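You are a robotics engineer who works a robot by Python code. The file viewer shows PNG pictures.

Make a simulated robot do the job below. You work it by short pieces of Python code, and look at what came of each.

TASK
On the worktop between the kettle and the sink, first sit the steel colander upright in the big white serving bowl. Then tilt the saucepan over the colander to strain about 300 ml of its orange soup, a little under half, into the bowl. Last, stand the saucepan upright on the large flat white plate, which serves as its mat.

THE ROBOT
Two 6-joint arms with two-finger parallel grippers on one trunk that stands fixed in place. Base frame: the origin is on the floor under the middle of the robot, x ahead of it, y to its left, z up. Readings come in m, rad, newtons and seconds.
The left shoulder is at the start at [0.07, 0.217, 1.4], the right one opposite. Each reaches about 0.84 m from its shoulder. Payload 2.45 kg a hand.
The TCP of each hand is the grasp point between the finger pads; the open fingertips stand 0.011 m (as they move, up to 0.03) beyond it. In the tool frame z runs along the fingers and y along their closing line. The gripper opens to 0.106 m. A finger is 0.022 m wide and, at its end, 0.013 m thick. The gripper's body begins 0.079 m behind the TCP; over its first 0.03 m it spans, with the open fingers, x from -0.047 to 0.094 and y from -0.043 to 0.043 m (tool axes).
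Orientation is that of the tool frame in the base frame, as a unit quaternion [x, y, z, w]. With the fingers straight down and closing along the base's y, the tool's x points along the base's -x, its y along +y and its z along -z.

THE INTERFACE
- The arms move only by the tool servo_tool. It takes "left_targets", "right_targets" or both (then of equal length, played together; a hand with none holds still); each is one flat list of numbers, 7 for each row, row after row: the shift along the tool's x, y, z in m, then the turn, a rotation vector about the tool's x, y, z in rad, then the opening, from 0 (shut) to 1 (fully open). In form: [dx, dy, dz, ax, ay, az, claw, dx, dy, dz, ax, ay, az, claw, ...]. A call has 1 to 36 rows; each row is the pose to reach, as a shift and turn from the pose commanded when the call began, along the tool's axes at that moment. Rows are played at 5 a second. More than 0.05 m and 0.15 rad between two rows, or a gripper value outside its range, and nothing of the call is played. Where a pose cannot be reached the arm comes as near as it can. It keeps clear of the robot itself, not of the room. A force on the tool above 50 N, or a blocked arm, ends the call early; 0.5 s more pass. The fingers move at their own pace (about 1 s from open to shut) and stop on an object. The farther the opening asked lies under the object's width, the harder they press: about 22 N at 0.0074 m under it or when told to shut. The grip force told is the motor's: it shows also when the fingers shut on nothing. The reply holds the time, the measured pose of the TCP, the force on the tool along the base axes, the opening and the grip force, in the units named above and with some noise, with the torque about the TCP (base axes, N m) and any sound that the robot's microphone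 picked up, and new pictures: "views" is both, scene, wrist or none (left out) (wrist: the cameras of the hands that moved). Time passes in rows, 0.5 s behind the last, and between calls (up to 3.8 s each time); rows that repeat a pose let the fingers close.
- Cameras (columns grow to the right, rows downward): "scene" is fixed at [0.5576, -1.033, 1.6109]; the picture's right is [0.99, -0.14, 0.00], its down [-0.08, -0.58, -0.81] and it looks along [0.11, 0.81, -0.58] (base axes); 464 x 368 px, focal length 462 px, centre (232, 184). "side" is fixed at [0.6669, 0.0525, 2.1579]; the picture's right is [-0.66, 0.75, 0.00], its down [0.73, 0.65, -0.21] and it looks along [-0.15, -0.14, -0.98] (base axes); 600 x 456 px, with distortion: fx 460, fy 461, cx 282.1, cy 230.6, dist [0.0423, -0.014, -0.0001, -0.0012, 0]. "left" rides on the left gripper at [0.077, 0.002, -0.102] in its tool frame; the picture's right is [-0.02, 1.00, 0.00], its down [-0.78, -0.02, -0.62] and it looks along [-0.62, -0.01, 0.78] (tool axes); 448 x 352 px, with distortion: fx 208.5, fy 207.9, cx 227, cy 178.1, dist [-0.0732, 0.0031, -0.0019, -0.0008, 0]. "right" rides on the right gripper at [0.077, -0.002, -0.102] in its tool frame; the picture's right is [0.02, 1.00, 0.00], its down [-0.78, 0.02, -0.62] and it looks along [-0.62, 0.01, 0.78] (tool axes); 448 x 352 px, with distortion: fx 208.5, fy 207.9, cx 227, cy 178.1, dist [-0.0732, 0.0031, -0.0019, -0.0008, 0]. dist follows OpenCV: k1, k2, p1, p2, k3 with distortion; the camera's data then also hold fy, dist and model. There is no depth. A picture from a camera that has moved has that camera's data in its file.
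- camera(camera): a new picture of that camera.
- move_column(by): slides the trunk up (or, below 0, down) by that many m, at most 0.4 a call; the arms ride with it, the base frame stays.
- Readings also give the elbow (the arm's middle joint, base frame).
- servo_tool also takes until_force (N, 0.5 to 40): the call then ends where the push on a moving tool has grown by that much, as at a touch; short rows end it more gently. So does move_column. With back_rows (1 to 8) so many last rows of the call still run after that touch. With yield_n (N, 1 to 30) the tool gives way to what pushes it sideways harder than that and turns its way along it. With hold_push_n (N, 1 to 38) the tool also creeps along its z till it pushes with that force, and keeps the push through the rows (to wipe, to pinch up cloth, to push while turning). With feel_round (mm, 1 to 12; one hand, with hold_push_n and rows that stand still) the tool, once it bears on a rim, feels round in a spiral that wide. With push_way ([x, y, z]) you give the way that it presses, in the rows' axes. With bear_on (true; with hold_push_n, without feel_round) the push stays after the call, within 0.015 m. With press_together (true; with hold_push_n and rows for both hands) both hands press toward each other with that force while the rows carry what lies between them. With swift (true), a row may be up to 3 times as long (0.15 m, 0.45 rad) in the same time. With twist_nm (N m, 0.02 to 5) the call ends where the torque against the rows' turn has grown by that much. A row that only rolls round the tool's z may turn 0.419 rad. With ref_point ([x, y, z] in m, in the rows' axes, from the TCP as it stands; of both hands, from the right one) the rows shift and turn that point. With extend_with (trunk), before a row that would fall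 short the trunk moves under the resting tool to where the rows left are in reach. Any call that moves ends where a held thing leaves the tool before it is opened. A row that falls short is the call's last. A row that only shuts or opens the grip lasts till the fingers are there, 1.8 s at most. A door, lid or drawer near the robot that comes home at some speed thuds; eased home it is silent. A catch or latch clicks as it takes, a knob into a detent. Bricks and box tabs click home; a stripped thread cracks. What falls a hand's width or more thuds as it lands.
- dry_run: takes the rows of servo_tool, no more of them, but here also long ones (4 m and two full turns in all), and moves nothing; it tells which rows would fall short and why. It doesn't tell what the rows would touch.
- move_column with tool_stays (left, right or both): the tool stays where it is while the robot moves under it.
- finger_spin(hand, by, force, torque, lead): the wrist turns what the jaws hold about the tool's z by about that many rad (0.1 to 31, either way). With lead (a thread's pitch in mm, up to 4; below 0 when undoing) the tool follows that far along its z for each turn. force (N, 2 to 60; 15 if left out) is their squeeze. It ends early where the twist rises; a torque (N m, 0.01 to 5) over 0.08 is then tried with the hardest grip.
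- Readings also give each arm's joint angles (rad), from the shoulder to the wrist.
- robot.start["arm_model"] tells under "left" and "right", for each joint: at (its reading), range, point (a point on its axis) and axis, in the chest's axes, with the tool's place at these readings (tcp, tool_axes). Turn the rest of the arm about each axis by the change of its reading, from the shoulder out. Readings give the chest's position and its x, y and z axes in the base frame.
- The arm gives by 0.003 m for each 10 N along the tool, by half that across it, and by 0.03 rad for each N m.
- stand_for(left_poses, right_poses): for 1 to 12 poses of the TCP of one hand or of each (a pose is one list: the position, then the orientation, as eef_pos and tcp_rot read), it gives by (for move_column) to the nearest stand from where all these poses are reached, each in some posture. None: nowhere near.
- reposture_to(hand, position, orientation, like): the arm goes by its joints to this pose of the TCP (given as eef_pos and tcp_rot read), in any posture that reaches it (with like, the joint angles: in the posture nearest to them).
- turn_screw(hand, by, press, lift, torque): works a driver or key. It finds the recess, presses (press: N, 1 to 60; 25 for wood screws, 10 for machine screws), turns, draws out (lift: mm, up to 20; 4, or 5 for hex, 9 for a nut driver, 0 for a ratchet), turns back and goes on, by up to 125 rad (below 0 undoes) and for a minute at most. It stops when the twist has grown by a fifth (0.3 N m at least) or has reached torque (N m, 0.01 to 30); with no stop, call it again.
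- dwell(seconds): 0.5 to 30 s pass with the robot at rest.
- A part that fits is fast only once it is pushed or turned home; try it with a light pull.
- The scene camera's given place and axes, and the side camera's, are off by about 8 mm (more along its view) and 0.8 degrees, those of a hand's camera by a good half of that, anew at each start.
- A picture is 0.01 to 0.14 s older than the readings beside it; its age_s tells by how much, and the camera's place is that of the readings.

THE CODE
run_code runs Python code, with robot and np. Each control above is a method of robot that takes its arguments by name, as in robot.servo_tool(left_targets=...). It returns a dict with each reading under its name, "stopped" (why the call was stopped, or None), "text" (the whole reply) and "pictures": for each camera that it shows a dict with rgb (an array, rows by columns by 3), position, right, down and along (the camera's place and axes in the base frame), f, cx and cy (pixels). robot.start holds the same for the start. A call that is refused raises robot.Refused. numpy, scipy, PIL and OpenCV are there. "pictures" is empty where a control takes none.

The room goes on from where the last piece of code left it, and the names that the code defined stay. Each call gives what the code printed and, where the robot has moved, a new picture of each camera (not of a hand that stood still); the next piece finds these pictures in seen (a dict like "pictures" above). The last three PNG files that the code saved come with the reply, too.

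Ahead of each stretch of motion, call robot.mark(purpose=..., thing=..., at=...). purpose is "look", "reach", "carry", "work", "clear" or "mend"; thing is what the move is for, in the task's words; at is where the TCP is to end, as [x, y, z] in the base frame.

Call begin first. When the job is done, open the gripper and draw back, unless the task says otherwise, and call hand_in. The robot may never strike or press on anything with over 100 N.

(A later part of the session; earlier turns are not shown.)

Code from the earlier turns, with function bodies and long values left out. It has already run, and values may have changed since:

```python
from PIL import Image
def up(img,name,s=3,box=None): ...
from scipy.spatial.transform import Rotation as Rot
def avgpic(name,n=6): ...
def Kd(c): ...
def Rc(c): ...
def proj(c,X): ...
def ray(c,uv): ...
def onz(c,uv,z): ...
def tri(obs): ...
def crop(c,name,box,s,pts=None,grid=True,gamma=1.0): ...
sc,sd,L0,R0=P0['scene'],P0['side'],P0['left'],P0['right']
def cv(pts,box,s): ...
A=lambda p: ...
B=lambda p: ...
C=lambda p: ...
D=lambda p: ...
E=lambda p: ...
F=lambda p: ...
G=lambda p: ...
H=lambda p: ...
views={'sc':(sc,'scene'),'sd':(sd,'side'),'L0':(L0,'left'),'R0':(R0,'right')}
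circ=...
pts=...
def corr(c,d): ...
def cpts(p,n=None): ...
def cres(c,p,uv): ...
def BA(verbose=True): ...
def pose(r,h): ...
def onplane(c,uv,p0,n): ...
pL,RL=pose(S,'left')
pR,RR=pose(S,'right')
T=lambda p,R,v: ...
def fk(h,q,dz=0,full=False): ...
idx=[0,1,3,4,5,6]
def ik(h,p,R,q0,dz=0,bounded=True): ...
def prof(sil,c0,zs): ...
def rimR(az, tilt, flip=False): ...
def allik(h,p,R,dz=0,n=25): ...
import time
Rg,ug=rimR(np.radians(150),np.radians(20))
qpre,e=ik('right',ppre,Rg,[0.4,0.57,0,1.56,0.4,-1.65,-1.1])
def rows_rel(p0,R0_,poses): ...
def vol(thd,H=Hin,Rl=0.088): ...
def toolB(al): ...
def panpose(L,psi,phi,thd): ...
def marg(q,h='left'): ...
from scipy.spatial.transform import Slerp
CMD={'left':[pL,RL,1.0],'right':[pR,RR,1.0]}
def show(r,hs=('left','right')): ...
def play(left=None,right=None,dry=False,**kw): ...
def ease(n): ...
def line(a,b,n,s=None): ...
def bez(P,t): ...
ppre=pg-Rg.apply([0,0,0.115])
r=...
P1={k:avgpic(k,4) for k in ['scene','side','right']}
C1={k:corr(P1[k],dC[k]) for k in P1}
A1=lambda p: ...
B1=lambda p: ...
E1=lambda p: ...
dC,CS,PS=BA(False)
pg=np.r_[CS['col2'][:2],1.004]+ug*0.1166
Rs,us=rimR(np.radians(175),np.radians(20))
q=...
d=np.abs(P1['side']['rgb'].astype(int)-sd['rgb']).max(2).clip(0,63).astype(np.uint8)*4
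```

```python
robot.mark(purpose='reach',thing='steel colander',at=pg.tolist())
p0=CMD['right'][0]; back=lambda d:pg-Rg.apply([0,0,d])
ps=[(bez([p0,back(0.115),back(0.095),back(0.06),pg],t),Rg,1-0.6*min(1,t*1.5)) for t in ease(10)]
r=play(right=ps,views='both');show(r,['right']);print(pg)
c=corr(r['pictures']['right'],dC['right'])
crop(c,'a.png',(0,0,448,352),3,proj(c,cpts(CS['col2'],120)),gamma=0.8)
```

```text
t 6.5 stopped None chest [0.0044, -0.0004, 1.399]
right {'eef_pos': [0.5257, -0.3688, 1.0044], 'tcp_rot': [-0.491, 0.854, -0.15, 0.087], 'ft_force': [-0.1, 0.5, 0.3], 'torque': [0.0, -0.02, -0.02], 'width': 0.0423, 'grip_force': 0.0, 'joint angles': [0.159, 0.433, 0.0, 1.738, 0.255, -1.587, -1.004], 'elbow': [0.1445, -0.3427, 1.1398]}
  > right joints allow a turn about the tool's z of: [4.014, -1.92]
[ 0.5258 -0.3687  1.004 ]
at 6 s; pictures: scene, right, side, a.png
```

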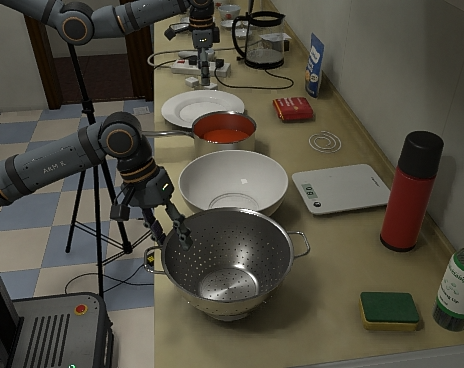

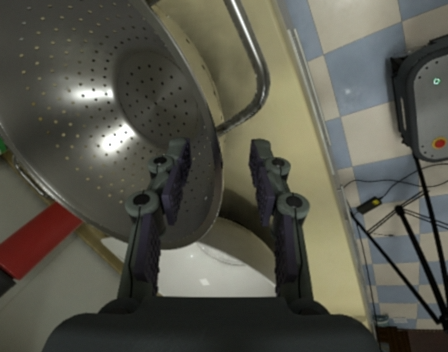

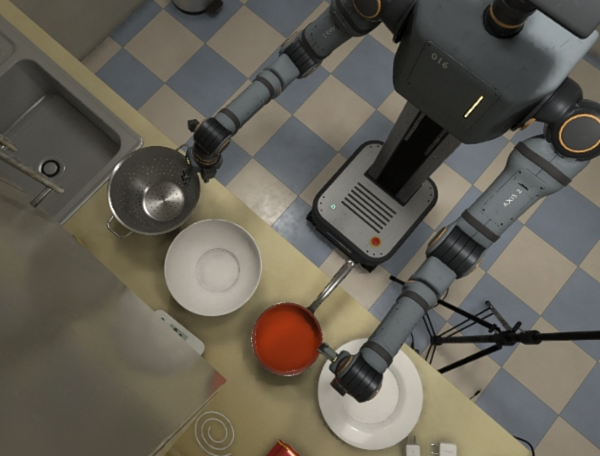

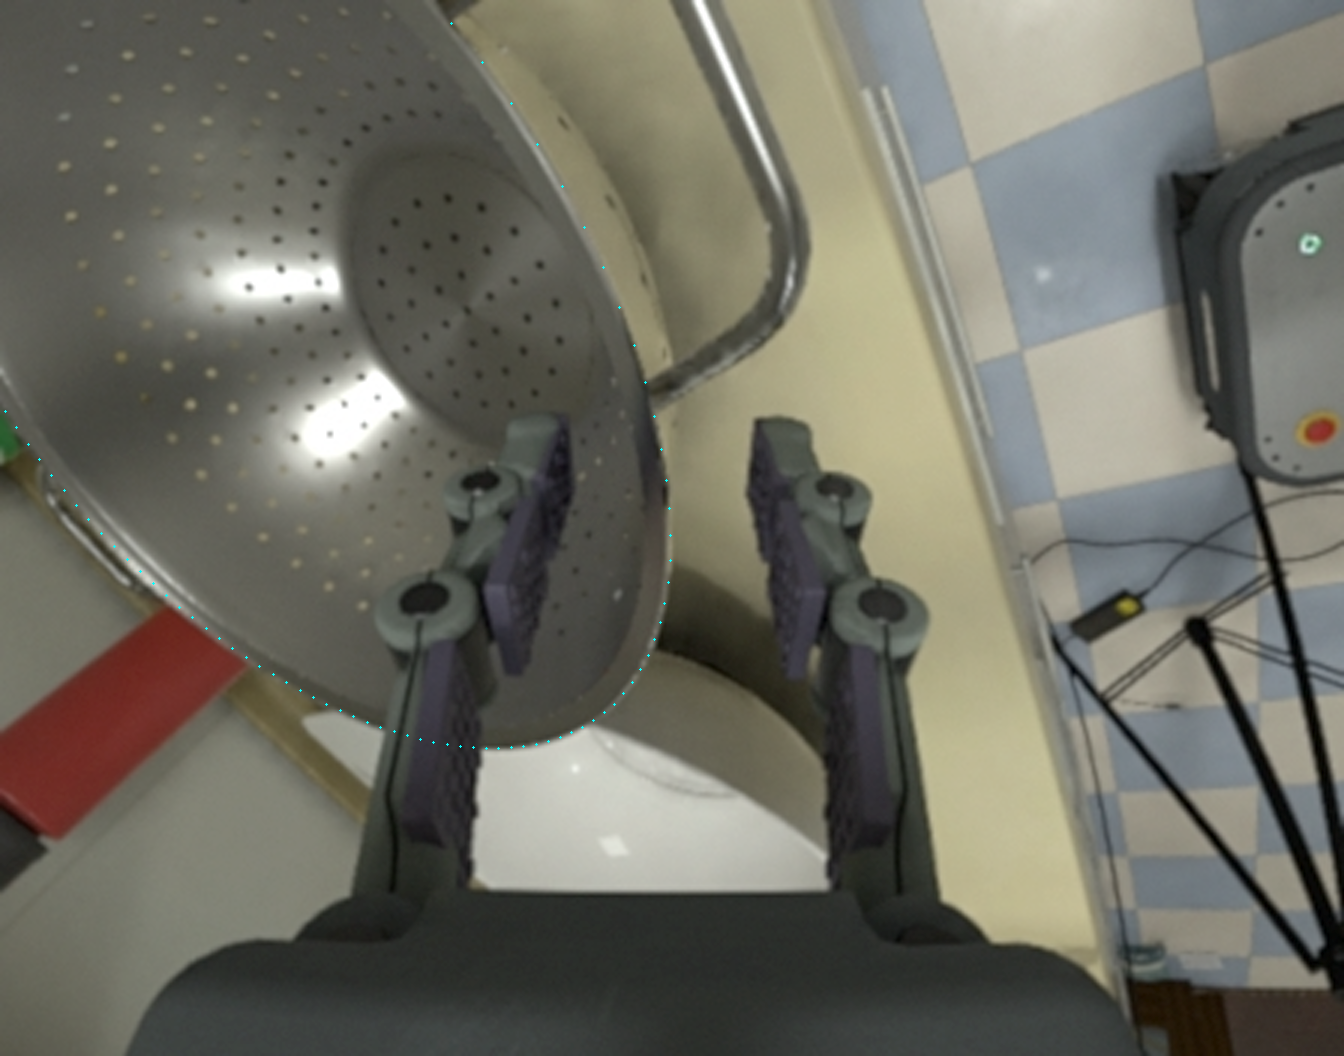

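```python
r=play(right=[(pg,Rg,0.0)]*2);show(r,['right'])
pset=np.r_[CS['bowl'][:2],1.015]+us*0.1166
robot.mark(purpose='carry',thing='steel colander',at=pset.tolist())
r=play(right=line(CMD['right'],(pg+[0,0,0.06],Rg,0.0),7),views='both');show(r,['right'])
pc,Rc_=pose(r,'right')
def held(X,p_from,R_from,p,R): return p+R.apply(R_from.inv().apply(X-p_from))
X=held(np.r_[cpts(CS['col2'],90),[PS['colc2']]],pg,Rg,pc,Rc_)
c=corr(r['pictures']['right'],dC['right']);crop(c,'a.png',(0,0,448,352),3,proj(c,X),gamma=0.8)
c=corr(r['pictures']['scene'],dC['scene']);crop(c,'b.png',(120,160,330,335),6,proj(c,X),gamma=0.8)
c=corr(r['pictures']['side'],dC['side']);crop(c,'c.png',(85,115,220,250),8,proj(c,X),gamma=0.8)
```

```text
t 8.0 stopped None chest [0.0049, -0.0006, 1.3988]
right {'eef_pos': [0.526, -0.3697, 1.004], 'tcp_rot': [-0.494, 0.853, -0.146, 0.085], 'ft_force': [-0.7, 0.6, 0.0], 'mean force': [0.42, -0.15, 0.32], 'torque': [0.08, 0.13, 0.01], 'width': 0.006, 'grip_force': 21.4, 'joint angles': [0.166, 0.433, 0.0, 1.733, 0.26, -1.593, -1.007], 'elbow': [0.1406, -0.3391, 1.1383]}
  > right joints allow a turn about the tool's z of: [4.014, -1.92]
t 10.4 stopped None chest [0.0058, -0.001, 1.3988]
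right {'eef_pos': [0.5274, -0.3692, 1.064], 'tcp_rot': [-0.492, 0.853, -0.149, 0.085], 'ft_force': [0.5, 0.2, -3.7], 'torque': [0.19, 0.35, 0.04], 'width': 0.0056, 'grip_force': 21.6, 'joint angles': [0.229, 0.492, 0.0, 1.833, 0.325, -1.745, -0.976], 'elbow': [0.1586, -0.3559, 1.1513]}
  > right joints allow a turn about the tool's z of: [3.84, -1.92]
Traceback (most recent call last):
  File "code17", line 11, in <module>
    c=corr(r['pictures']['side'],dC['side']);crop(c,'c.png',(85,115,220,250),8,proj(c,X),gamma=0.8)
           ~~~~~~~~~~~~~^^^^^^^^
KeyError: 'side'
at 10 s; pictures: scene, right, side, a.png, b.png
```

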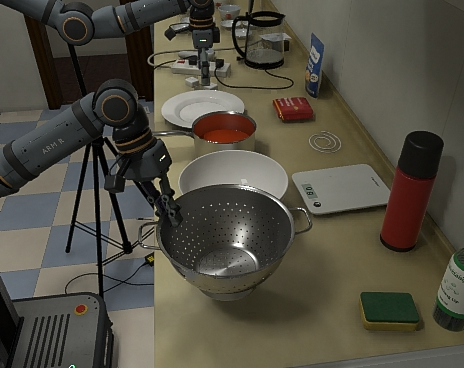

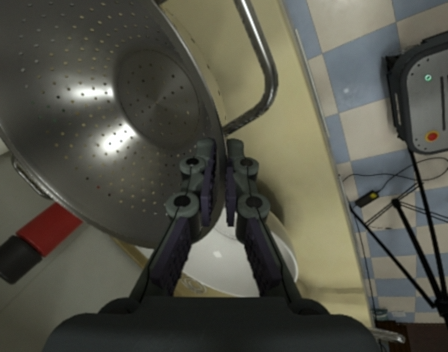

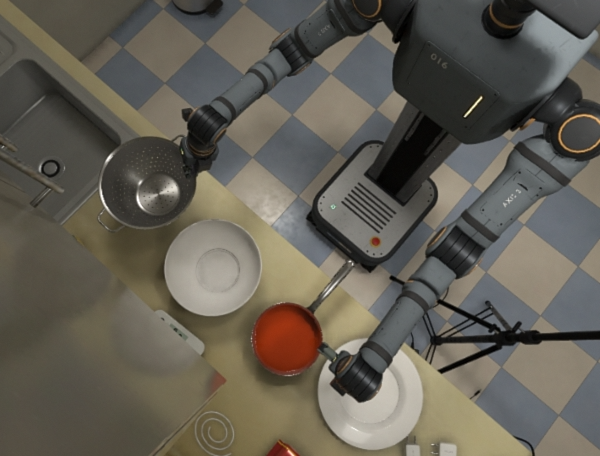

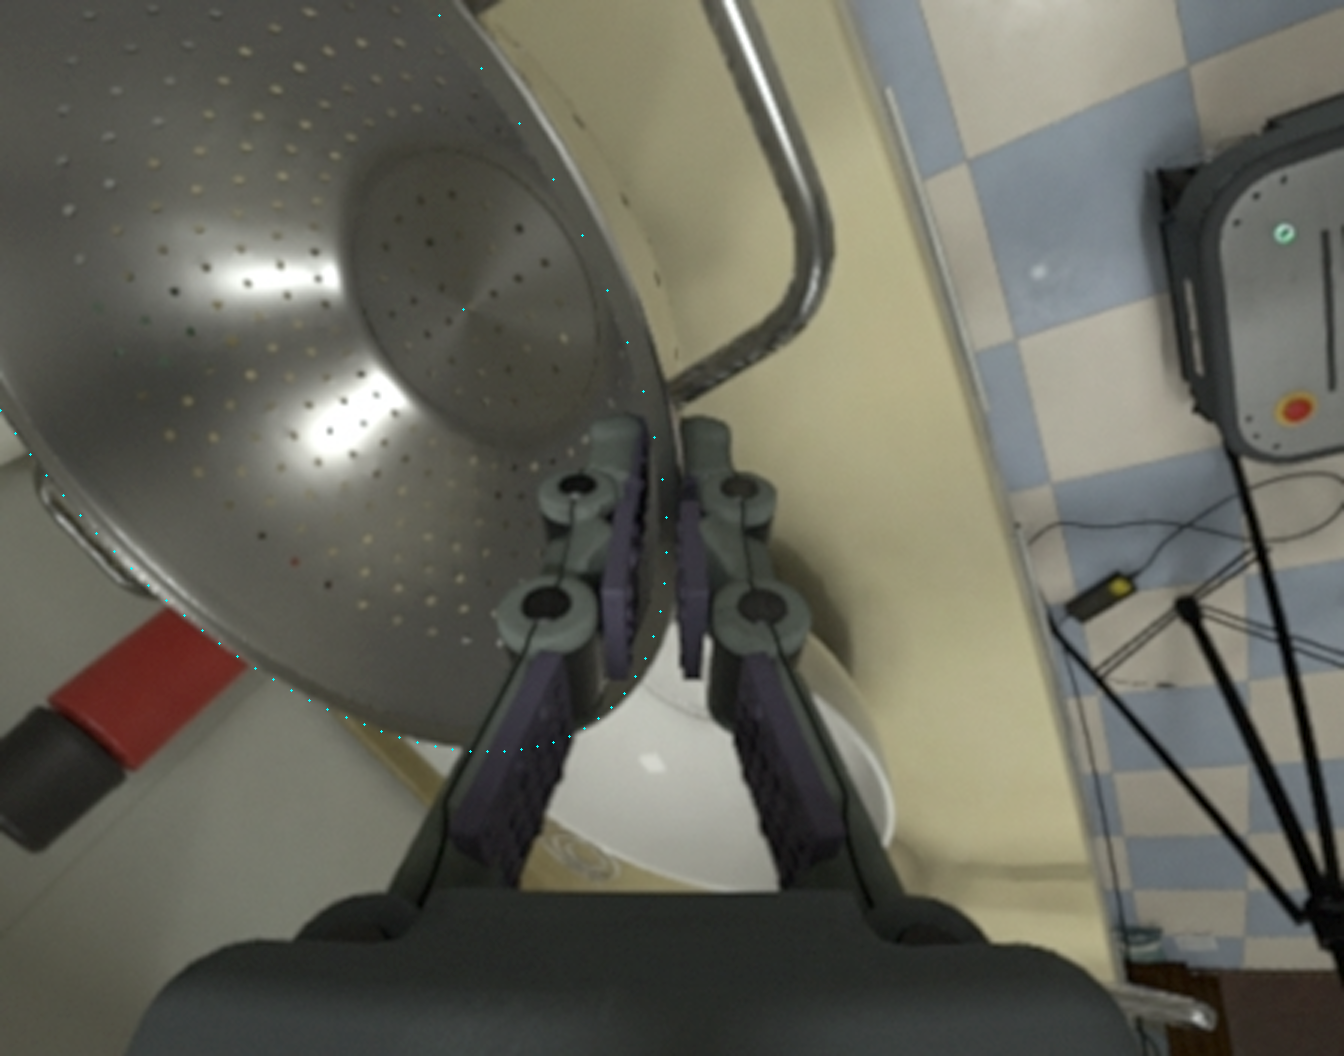

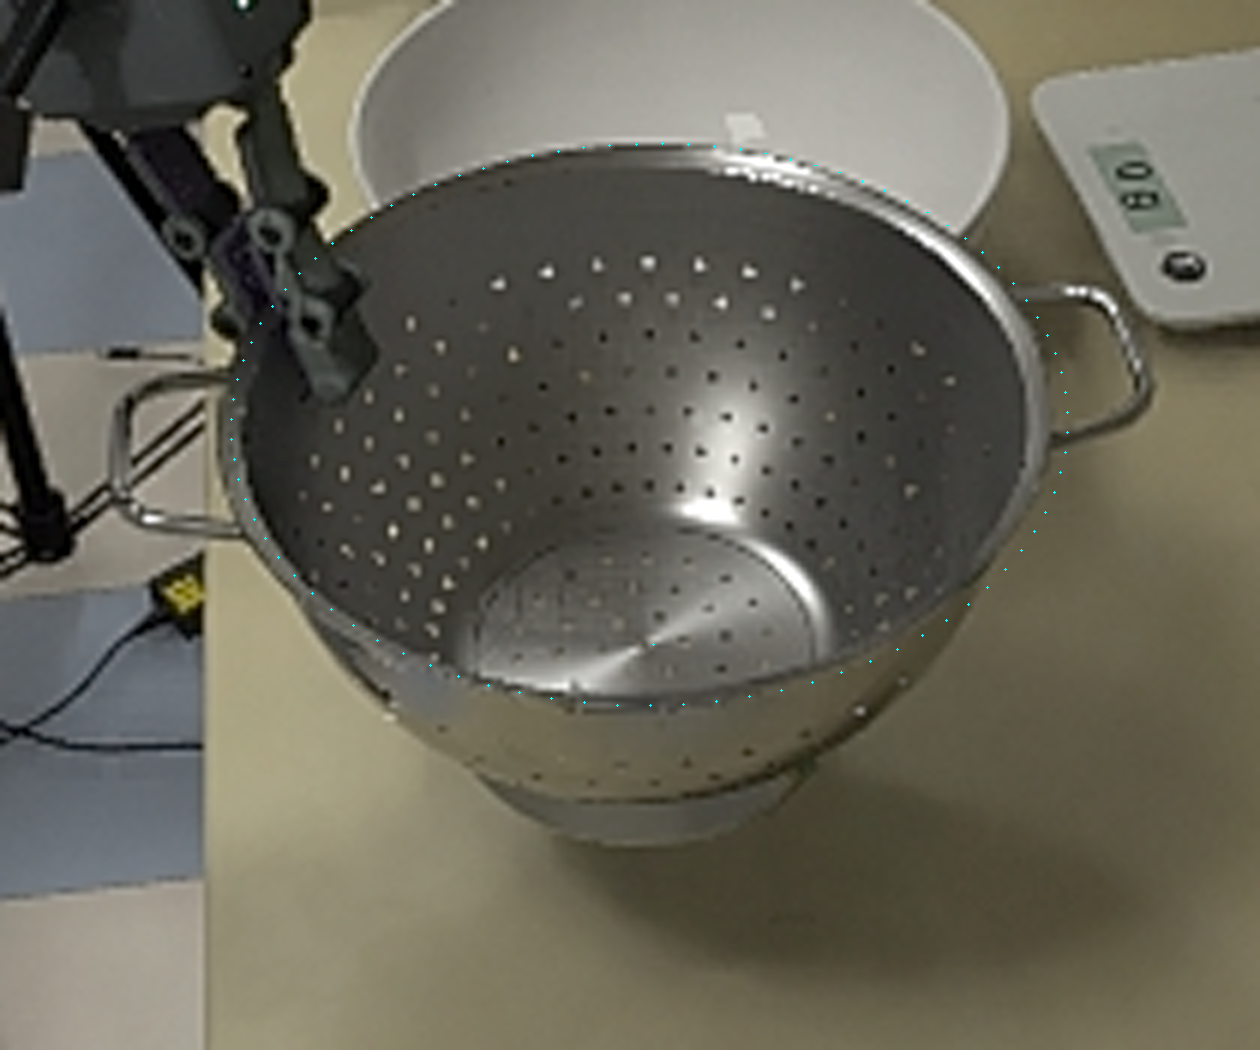

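```python
cs_=corr(seen['scene'],dC['scene']);cr_=corr(seen['right'],dC['right'])
Xb,e=tri([(cs_,cv((644,647),(120,160),6)),(cr_,G((469,308)))]);print(Xb,X[-1],e)
bt=Rg.inv().apply(Xb-CMD['right'][0])     # bottom centre in the commanded tool frame
Rs,us=rimR(np.radians(175),np.radians(18.8))
b0=Xb; b1=np.r_[CS['bowl'][:2],0.9025+0.028]
ctrl=[b0,b0+[0,0,0.075],b0+[0.008,0.04,0.105],np.r_[b1[:2]-[0.004,0.02],1.085],np.r_[b1[:2],1.06],np.r_[b1[:2],0.99],b1]
sl=Slerp([0,1],Rot.concatenate([Rg,Rs]))
zp=np.array([-0.0215,0,0.018,0.038,0.058,0.078,0.098,0.105]);rp=np.array([0.066,0.066,0.08,0.092,0.103,0.111,0.116,0.121])
zz=np.linspace(zp[0],zp[-1],60);prof_=np.r_[np.c_[np.linspace(0,0.066,20),np.full(20,zp[0])],np.c_[np.interp(zz,zp,rp),zz]]
rim=cpts(CS['bowl'],120);ps=[];cl=[]
for t in ease(24):
    b=bez(ctrl,t);R=sl(min(1,t/0.8));ps.append((b-R.apply(bt),R,0.0))
    rz=np.c_[np.linalg.norm(rim[:,:2]-b[:2],axis=1),rim[:,2]-b[2]]
    cl.append(np.linalg.norm(rz[:,None]-prof_[None],axis=2).min())
print(np.round(cl,3),max(p[0][2] for p in ps));txt=play(right=ps,dry=True);print(txt)
if min(cl)>0.012 and 'every row' in txt:
    r=play(right=ps,views='both');show(r,['right'])
    c=corr(r['pictures']['scene'],dC['scene']);crop(c,'b.png',(140,90,330,250),6,proj(c,np.r_[cpts(CS['bowl'],90),cpts(np.r_[b1[:2],b1[2]+0.105,0.12],90)]),gamma=0.8)
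    c=corr(robot.camera(camera='side')['pictures']['side'],dC['side']);crop(c,'c.png',(140,195,290,340),7,proj(c,np.r_[cpts(CS['bowl'],90),cpts(np.r_[b1[:2],b1[2]+0.105,0.12],90),[b1]]),gamma=0.8)
```

```text
[ 0.6255 -0.4277  0.9611] [ 0.628  -0.4282  0.9623] [array([ 0.2, -0.2]), array([ 0.2, -0.4])]
[0.04  0.043 0.047 0.05  0.051 0.043 0.036 0.037 0.045 0.051 0.054 0.053 0.048 0.045 0.046 0.048 0.052 0.047 0.041 0.034 0.029 0.025 0.023 0.022] 1.1620669993139736
right hand would fall short: row 9, 10, 11, 12, 13, 14, 18, 19, 20, 21, 22, 23, 24 (row 9: joint 5 at its end (1 is at the shoulder); short by 0.007 m and 0.0 rad; no clear posture reaches the last pose from here; it does with the tool turned by [0.017, 0.262, 0.0] rad about the base axes; with extend_with the robot looks for a place from which the rows are in reach)
at 10 s; pictures: scene, side
```

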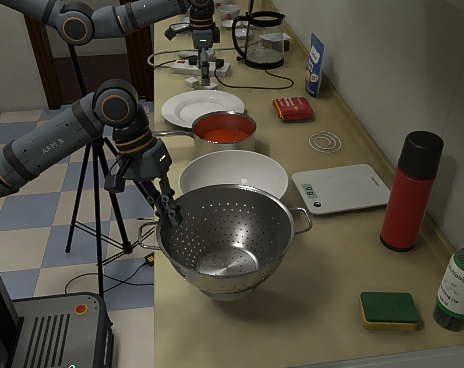

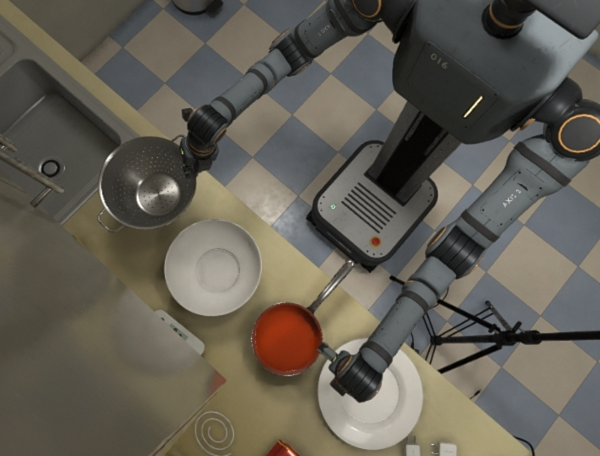

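```python
for azd in (175,180,185,190,195,200,210):
    R,u=rimR(np.radians(azd),np.radians(18.8))
    pp=[(np.r_[b1[:2],z]-R.apply(bt),R,0) for z in (1.0,0.905)]
    q,e=ik('right',pp[1][0],R,[0.3,0,0,1.7,0,-1.6,-1.6],bounded=False)
    print(azd,q.round(2),play(right=pp,dry=True)[:200])
t0=time.time()
for j1 in (-0.3,0,0.2,0.4,0.6,0.8,1.0,1.2):
    o=[]
    for j2 in (-0.05,-0.1,-0.15,-0.2,-0.25,-0.3,-0.35,-0.39):
        j4=np.clip(1.6-j1*0.8,0.5,1.6)
        p,R=fk('left',[j1,j2,0,j4,0,-1.2,0])
        tx=play(left=[(p,R,1)],dry=True);o.append(int('every' in tx))
        if 'every' not in tx: o.append(tx[28:130]);break
    print(j1,o)
print(time.time()-t0)
```

```text
175 [ 0.26 -0.19  0.    1.68 -0.21 -1.61 -1.51] right hand would fall short: row 1, 2 (row 1: the arm would meet the robot's body; short by 0.01 m and 0.017 rad; the last pose is in reach with the trunk moved by 0.05 m; with extend_with the robot l
180 [ 0.26 -0.13  0.    1.69 -0.13 -1.62 -1.59] every row is in reach
185 [ 0.26 -0.08  0.    1.69 -0.05 -1.63 -1.66] every row is in reach
190 [ 0.27 -0.02  0.    1.69  0.04 -1.63 -1.74] every row is in reach
195 [ 0.28  0.03  0.    1.67  0.12 -1.63 -1.81] every row is in reach
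200 [ 0.3   0.08  0.    1.65  0.19 -1.63 -1.89] every row is in reach
210 [ 0.34  0.17  0.    1.57  0.33 -1.63 -2.06] every row is in reach
-0.3 [1, 1, 1, 0, "row 1 (row 1: the arm would meet the robot's body; short by 0.064 m and 0.017 rad; the last pose is in"]
0 [1, 1, 1, 0, "row 1 (row 1: the arm would meet the robot's body; short by 0.023 m and 0.035 rad; the last pose is in"]
0.2 [1, 1, 1, 0, "row 1 (row 1: the arm would meet the robot's body; short by 0.028 m and 0.07 rad; no clear posture rea"]
0.4 [1, 1, 1, 1, 0, "row 1 (row 1: the arm would meet the robot's body; short by 0.028 m and 0.087 rad; the last pose is in"]
0.6 [1, 1, 1, 1, 1, 0, "row 1 (row 1: the arm would meet the robot's body; short by 0.027 m and 0.087 rad; the last pose is in"]
0.8 [1, 1, 1, 1, 1, 1, 0, "row 1 (row 1: the arm would meet the robot's body; short by 0.035 m and 0.087 rad; the last pose is in"]
1.0 [1, 1, 1, 1, 1, 1, 1, 0, "row 1 (row 1: the arm would meet the robot's body; short by 0.048 m and 0.122 rad; the last pose is in"]
1.2 [1, 1, 1, 1, 1, 1, 1, 0, "row 1 (row 1: the arm would meet the robot's body; short by 0.008 m and 0.017 rad; the last pose is in"]
8.418456077575684
at 10 s; pictures: scene, side
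```

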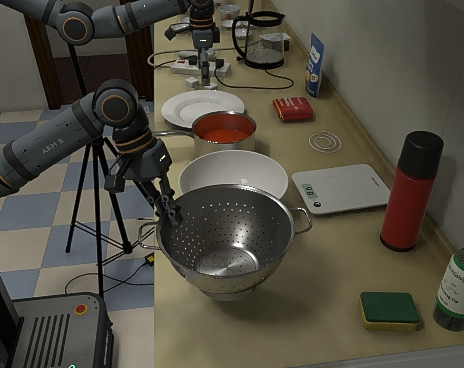

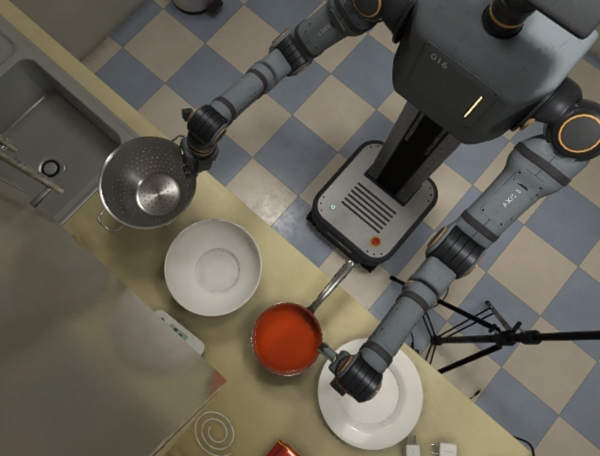

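```python
Rs,us=rimR(np.radians(185),np.radians(18.8))
ctrl=[b0,b0+[0.008,0,0.06],b0+[0.025,0.04,0.085],np.r_[b1[:2]-[0.0,0.02],1.055],np.r_[b1[:2],1.035],np.r_[b1[:2],0.98],b1]
sl=Slerp([0,1],Rot.concatenate([Rg,Rs]));ps=[];cl=[]
for t in ease(23):
    b=bez(ctrl,t);R=sl(min(1,t/0.7));ps.append((b-R.apply(bt),R,0.0))
    rz=np.c_[np.linalg.norm(rim[:,:2]-b[:2],axis=1),rim[:,2]-b[2]]
    cl.append(np.linalg.norm(rz[:,None]-prof_[None],axis=2).min())
print(np.round(cl,3),max(p[0][2] for p in ps));txt=play(right=ps,dry=True);print(txt)
if min(cl)>0.012 and 'every row' in txt:
    robot.mark(purpose='carry',thing='steel colander',at=(ps[-1][0]-[0,0,0.015]).tolist())
    r=play(right=ps,views='both');show(r,['right'])
    c=corr(r['pictures']['scene'],dC['scene']);crop(c,'b.png',(140,90,330,250),6,proj(c,np.r_[cpts(CS['bowl'],90),cpts(np.r_[b1[:2],b1[2]+0.105,0.12],90)]),gamma=0.8)
    c=corr(robot.camera(camera='side')['pictures']['side'],dC['side']);crop(c,'c.png',(140,195,290,340),7,proj(c,np.r_[cpts(CS['bowl'],90),cpts(np.r_[b1[:2],b1[2]+0.105,0.12],90),[b1]]),gamma=0.8)
```

```text
[0.039 0.042 0.045 0.047 0.047 0.037 0.023 0.022 0.028 0.032 0.032 0.029 0.026 0.034 0.043 0.047 0.043 0.038 0.033 0.028 0.025 0.023 0.022] 1.1402436455659608
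every row is in reach
t 15.2 stopped None chest [0.0055, -0.0, 1.3986]
right {'eef_pos': [0.5582, -0.1908, 1.0358], 'tcp_rot': [0.727, -0.667, 0.109, -0.12], 'ft_force': [0.1, 0.3, -4.1], 'torque': [-0.01, 0.35, 0.03], 'width': 0.0056, 'grip_force': 21.7, 'joint angles': [0.29, -0.079, 0.0, 1.754, -0.051, -1.714, -1.662], 'elbow': [0.1815, -0.1899, 1.1235]}
  > right joints allow a turn about the tool's z of: [4.538, -1.222]
at 15 s; pictures: scene, right, side, b.png, c.png
```

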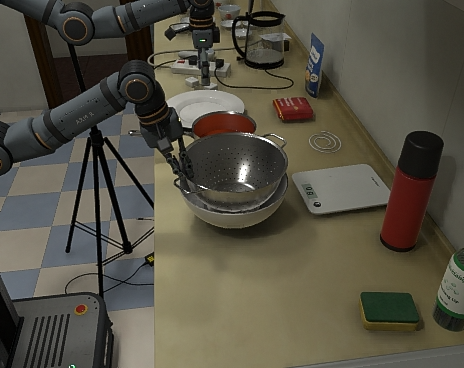

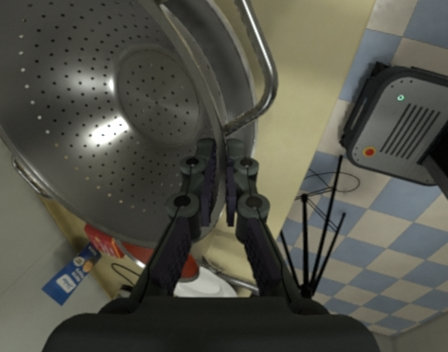

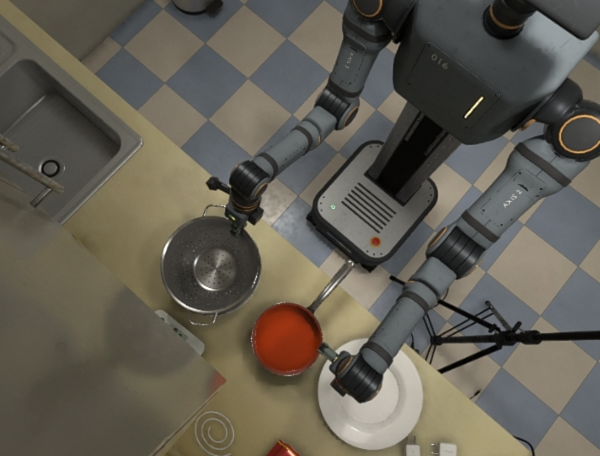

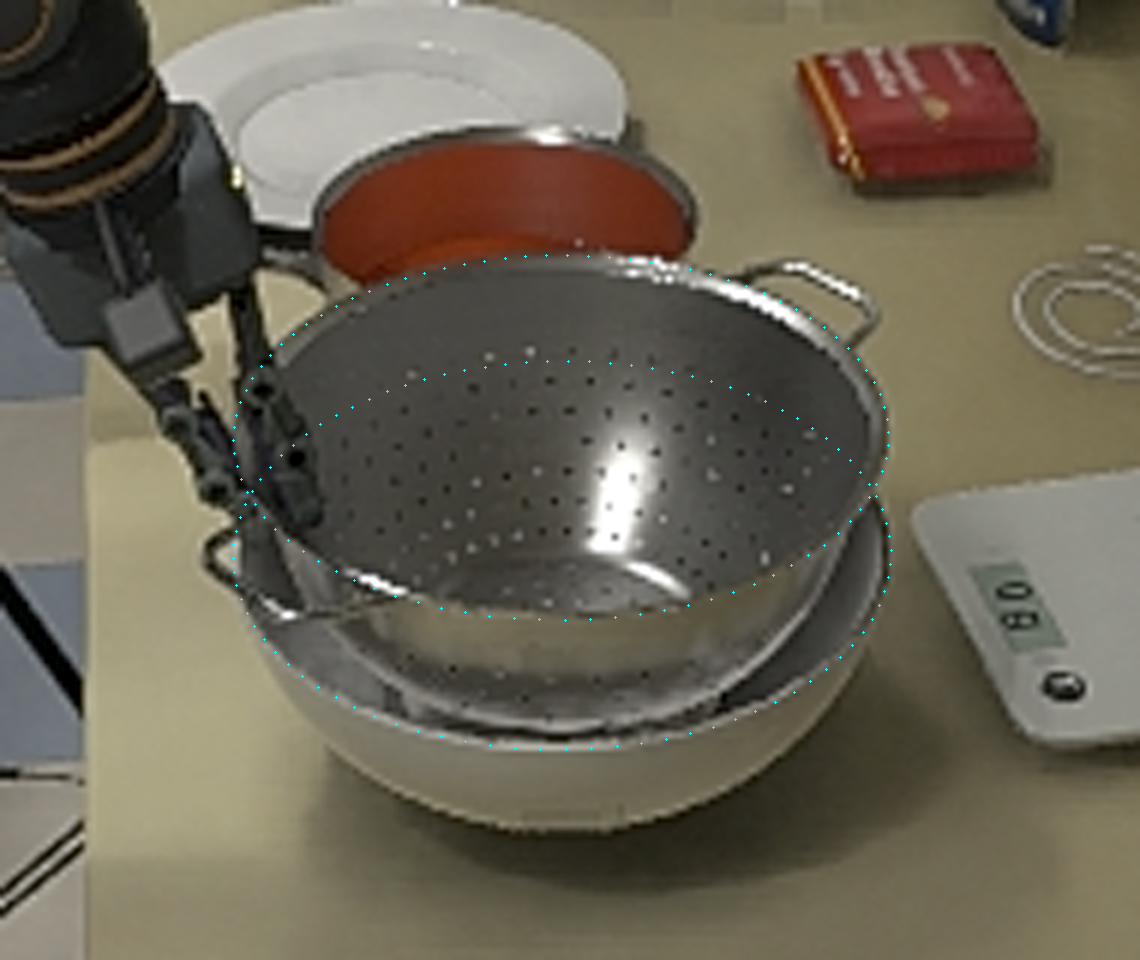

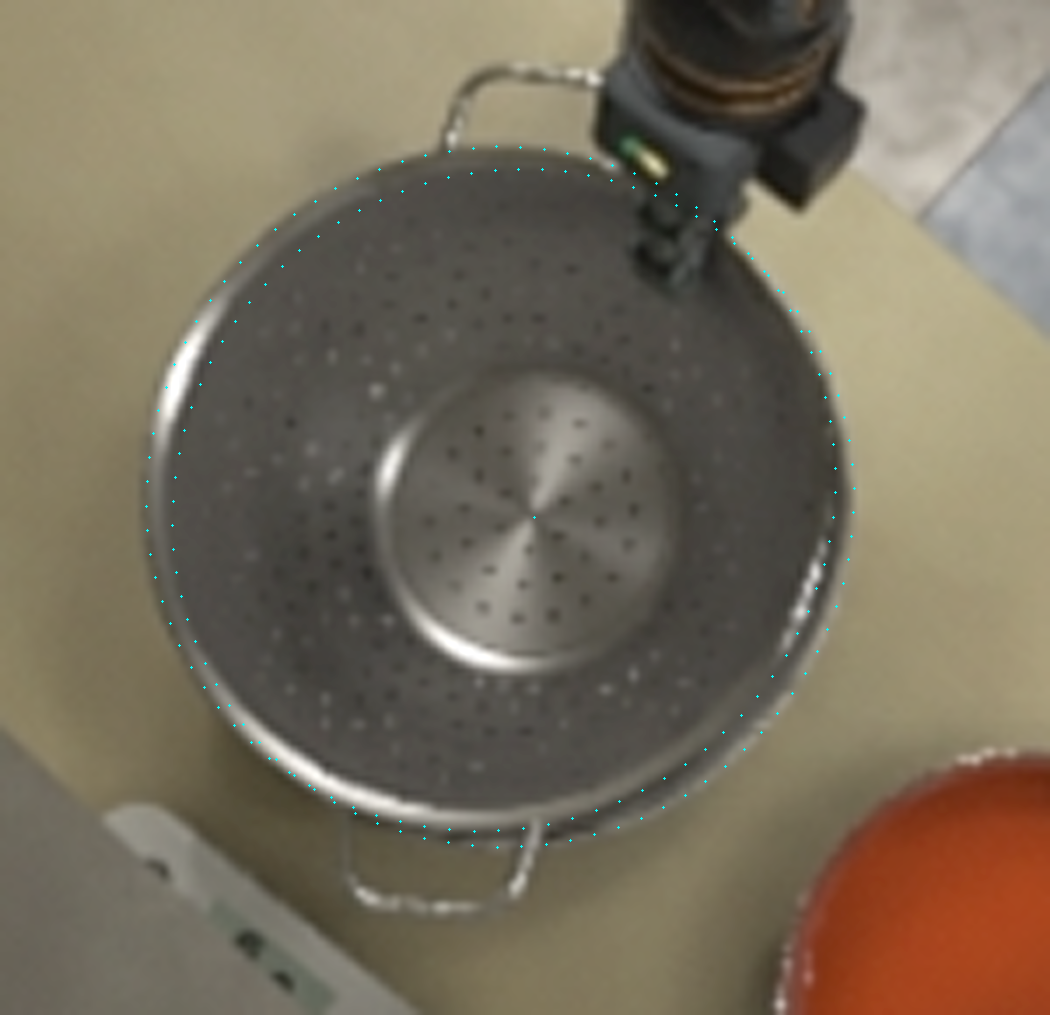

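```python
p0,Rr,_=CMD['right']
r=play(right=[(p0-[0,0,0.0025*i],Rr,0.0) for i in range(1,11)],until_force=2.8,views='both');show(r,['right'])
c=corr(r['pictures']['scene'],dC['scene']);crop(c,'b.png',(140,90,330,250),6,proj(c,cpts(CS['bowl'],90)),gamma=0.8)
```

```text
t 17.2 stopped stopped in row 8 (right hand): the force on the tool changed by as much as was asked; the commanded pose now lies on the row's line, as far along as the tool got chest [0.0057, 0.0001, 1.3985]
right {'eef_pos': [0.5576, -0.1903, 1.0227], 'tcp_rot': [0.727, -0.667, 0.109, -0.12], 'ft_force': [0.1, -0.1, -3.2], 'torque': [-0.02, 0.34, 0.04], 'width': 0.0056, 'grip_force': 21.3, 'joint angles': [0.272, -0.077, 0.0, 1.733, -0.047, -1.674, -1.662], 'elbow': [0.1764, -0.1924, 1.1232]}
  > right joints allow a turn about the tool's z of: [4.538, -1.222]
  > stopped in row 8 (right hand): the force on the tool changed by as much as was asked; the commanded pose now lies on the row's line, as far along as the tool got
at 17 s; pictures: scene, right, side, b.png
```

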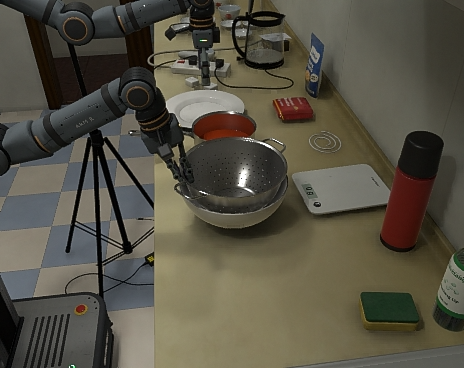

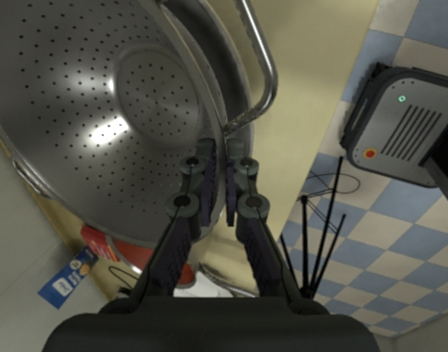

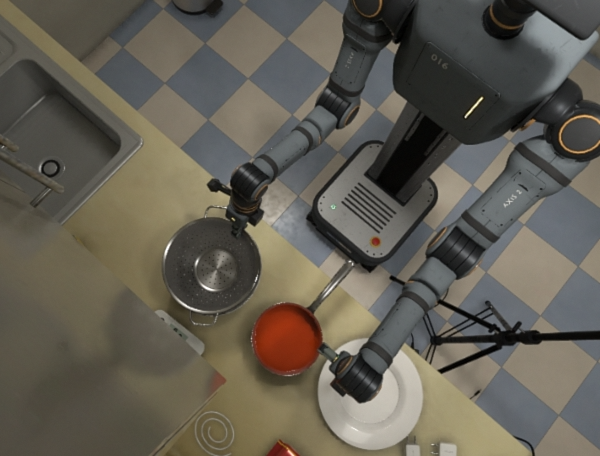

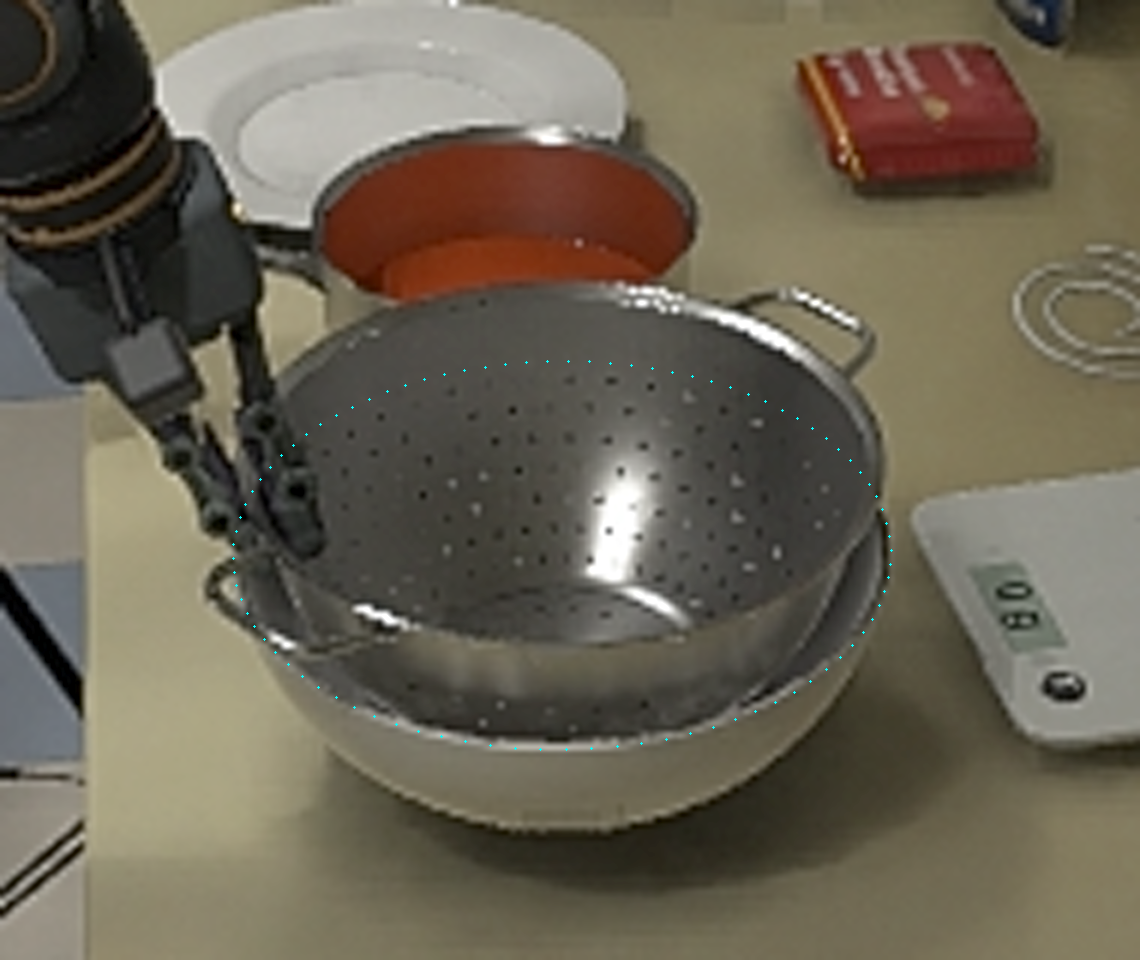

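```python
j2min=lambda j1:np.interp(j1,[-0.3,0.2,0.4,0.6,0.8,1.0,1.2],[-0.15,-0.16,-0.21,-0.26,-0.31,-0.35,-0.37])
def marg2(q): return min(marg(q),q[1]-j2min(q[0]),(q[3]-0.3)/2)
al=np.radians(33);RB=toolB(al);tB=np.array([-0.125,0,-0.008])-RB.apply([0,0,0.008])
piv=CS['pan'][:3]+[0.035,0,0]
for dz in (0,0.06):
  for psi in (-11,-13,-15,-17,-19):
    Rz=Rot.from_rotvec([0,0,np.radians(psi)]);pc=piv+Rz.apply([-0.035,0,0])
    o=[]
    for off in (RB.apply([0,0,-0.03])+[0,0,0.04],np.zeros(3)):
        q,er=ik('left',pc+Rz.apply(tB+off),Rz*RB,[-0.2,-0.15,0,1.7,0.3,-0.5,2.8],dz,bounded=False);o.append((q[idx].round(2).tolist(),round(float(marg2(q)),3)))
    print(dz,psi,o)
for dz in (0,0.06):
 print('dz',dz,' phi:',list(range(90,-91,-15)))
 for psi in range(-55,-95,-5):
  row=[]
  for phi in range(90,-91,-15):
    m=[]
    for thd,zl,e in ((32,1.095,0.03),(50,1.07,0.03)):
        a=np.radians(psi+phi);L=np.r_[CS['bowl'][:2]-e*np.array([np.cos(a),np.sin(a)]),zl]
        p,R=panpose(L,np.radians(psi),np.radians(phi),thd)
        q,er=ik('left',p+R.apply(tB),R*RB,[0.7,-0.2,0,1.2,0.3,-1.5,2.0],dz,bounded=False)
        m.append(marg2(q) if er<1e-3 else -1)
    row.append(min(m))
  print(psi,np.round(row,2))
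```

```text
0 -11 [([-0.26, -0.36, 2.01, 0.05, -0.8, 2.65], -0.212), ([-0.18, -0.27, 1.77, 0.08, -0.63, 2.72], -0.12)]
0 -13 [([-0.25, -0.29, 2.01, 0.12, -0.82, 2.66], -0.139), ([-0.17, -0.23, 1.77, 0.16, -0.65, 2.69], -0.073)]
0 -15 [([-0.23, -0.22, 2.01, 0.19, -0.84, 2.67], -0.068), ([-0.16, -0.18, 1.77, 0.23, -0.67, 2.65], -0.027)]
0 -17 [([-0.22, -0.15, 2.0, 0.25, -0.86, 2.67], 0.002), ([-0.14, -0.13, 1.76, 0.3, -0.69, 2.62], 0.019)]
0 -19 [([-0.2, -0.08, 1.99, 0.32, -0.87, 2.67], 0.07), ([-0.13, -0.09, 1.75, 0.37, -0.71, 2.59], 0.064)]
0.06 -11 [([-0.26, -0.28, 1.83, 0.12, -0.62, 2.68], -0.126), ([-0.14, -0.22, 1.56, 0.15, -0.45, 2.7], -0.062)]
0.06 -13 [([-0.25, -0.22, 1.83, 0.19, -0.64, 2.65], -0.071), ([-0.14, -0.18, 1.56, 0.24, -0.47, 2.64], -0.025)]
0.06 -15 [([-0.24, -0.17, 1.83, 0.26, -0.66, 2.63], -0.017), ([-0.13, -0.14, 1.55, 0.33, -0.49, 2.58], 0.011)]
0.06 -17 [([-0.22, -0.11, 1.83, 0.33, -0.68, 2.61], 0.037), ([-0.12, -0.11, 1.55, 0.41, -0.51, 2.52], 0.047)]
0.06 -19 [([-0.21, -0.06, 1.82, 0.4, -0.69, 2.58], 0.088), ([-0.1, -0.07, 1.54, 0.49, -0.53, 2.46], 0.083)]
dz 0  phi: [90, 75, 60, 45, 30, 15, 0, -15, -30, -45, -60, -75, -90]
-55 [-0.49 -0.46 -0.41 -0.35 -0.31 -0.3  -0.3  -0.35 -0.49 -0.6  -0.59 -0.44 -0.27]
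-60 [-0.36 -0.31 -0.26 -0.21 -0.18 -0.17 -0.17 -0.28 -0.4  -0.48 -0.44 -0.31 -0.16]
-65 [-0.24 -0.19 -0.14 -0.1  -0.14 -0.13 -0.12 -0.21 -0.31 -0.36 -0.32 -0.2  -0.08]
-70 [-0.13 -0.09 -0.04 -0.08 -0.1  -0.09 -0.07 -0.15 -0.23 -0.26 -0.21 -0.1   0.  ]
-75 [-0.05 -0.   -0.   -0.06 -0.09 -0.07 -0.03 -0.1  -0.15 -0.17 -0.11 -0.02  0.07]
-80 [ 0.03  0.07  0.   -1.   -1.   -0.03  0.01 -0.05 -0.09 -0.09 -0.03  0.05  0.1 ]
-85 [ 0.09  0.03 -1.   -1.   -1.   -1.    0.03 -0.01 -0.03 -0.02  0.04  0.07 -1.  ]
-90 [-1.   -1.   -1.   -1.   -1.   -1.   -1.    0.03  0.02  0.04 -1.   -1.   -1.  ]
dz 0.06  phi: [90, 75, 60, 45, 30, 15, 0, -15, -30, -45, -60, -75, -90]
-55 [-0.4  -0.4  -0.38 -0.34 -0.32 -0.31 -0.32 -0.39 -0.52 -0.6  -0.55 -0.39 -0.21]
-60 [-0.3  -0.28 -0.24 -0.21 -0.19 -0.19 -0.2  -0.31 -0.43 -0.48 -0.42 -0.27 -0.13]
-65 [-0.2  -0.17 -0.13 -0.11 -0.09 -0.09 -0.15 -0.24 -0.34 -0.37 -0.3  -0.17 -0.05]
-70 [-0.11 -0.07 -0.04 -0.02 -0.01 -0.02 -0.09 -0.18 -0.25 -0.27 -0.2  -0.09  0.02]
-75 [-0.03  0.    0.04  0.04  0.02  0.03 -0.05 -0.12 -0.18 -0.18 -0.11 -0.01  0.09]
-80 [ 0.04  0.07  0.03 -1.   -1.    0.05 -0.   -0.07 -0.11 -0.1  -0.04  0.05 -1.  ]
-85 [-1.   -1.   -1.   -1.   -1.   -1.    0.03 -0.02 -0.05 -0.03  0.03 -1.   -1.  ]
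-90 [-1.   -1.   -1.   -1.   -1.   -1.   -1.    0.02  0.01  0.03 -1.   -1.   -1.  ]
at 17 s; pictures: none, as the robot has not moved
```

```python
p0,Rr,_=CMD['right'];g=0.028/0.106
Rp,_u=rimR(np.radians(190),np.radians(30));ppark=np.array([0.47,-0.30,1.10])
ax=Rr.apply([0,0,-1]);sl=Slerp([0,1],Rot.concatenate([Rr,Rp]))
ps=[(p0,Rr,g)]+[(bez([p0,p0+ax*0.05,p0+ax*0.08,p0+ax*0.09+[-0.02,-0.03,0],ppark],t),sl(t*t),g) for t in ease(10)]
txt=play(right=ps,dry=True);print(txt)
print([Rr.inv().apply(p[0]-p0).round(3).tolist() for p in ps[:6]])
if 'every row' in txt:
    robot.mark(purpose='clear',thing='steel colander',at=ppark.tolist())
    r=play(right=ps,views='both');show(r)
    colrim=np.r_[CS['bowl'][:2],1.0205,0.12]
    c=corr(r['pictures']['scene'],dC['scene']);crop(c,'b.png',(115,80,305,240),7,proj(c,np.r_[cpts(CS['bowl'],90),cpts(colrim,90),cpts(CS['pan'],60)]),gamma=0.8)
    c=corr(robot.camera(camera='side')['pictures']['side'],dC['side']);crop(c,'c.png',(140,195,370,390),6,proj(c,np.r_[cpts(colrim,90),cpts(CS['pan'],60),[np.r_[colrim[:2],0.916]]]),gamma=0.8)
```

```text
every row is in reach
[[0.0, 0.0, 0.0], [0.0, 0.0, -0.006], [0.0, 0.0, -0.02], [0.001, 0.001, -0.038], [0.005, 0.003, -0.057], [0.013, 0.01, -0.073]]
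t 20.8 stopped None chest [0.0032, -0.0011, 1.3994]
left {'eef_pos': [0.6396, 0.2165, 1.0758], 'tcp_rot': [0.001, 1.0, 0.002, -0.001], 'ft_force': [-0.2, -0.6, 0.4], 'torque': [-0.01, 0.01, -0.02], 'width': 0.106, 'grip_force': 0.0, 'joint angles': [0.887, 0.0, 0.0, 0.963, -0.002, -1.85, -0.002], 'elbow': [0.3205, 0.2162, 1.2349]}
right {'eef_pos': [0.4705, -0.2995, 1.0996], 'tcp_rot': [0.74, -0.621, 0.166, -0.199], 'ft_force': [-1.0, 0.5, 0.0], 'torque': [-0.02, 0.03, 0.0], 'width': 0.0282, 'grip_force': 0.0, 'joint angles': [-0.138, 0.969, 0.0, 2.234, 0.808, -1.318, -1.197], 'elbow': [0.0757, -0.4609, 1.2261]}
  > right joints allow a turn about the tool's z of: [4.189, -1.745]
at 21 s; pictures: scene, right, side, b.png, c.png
```

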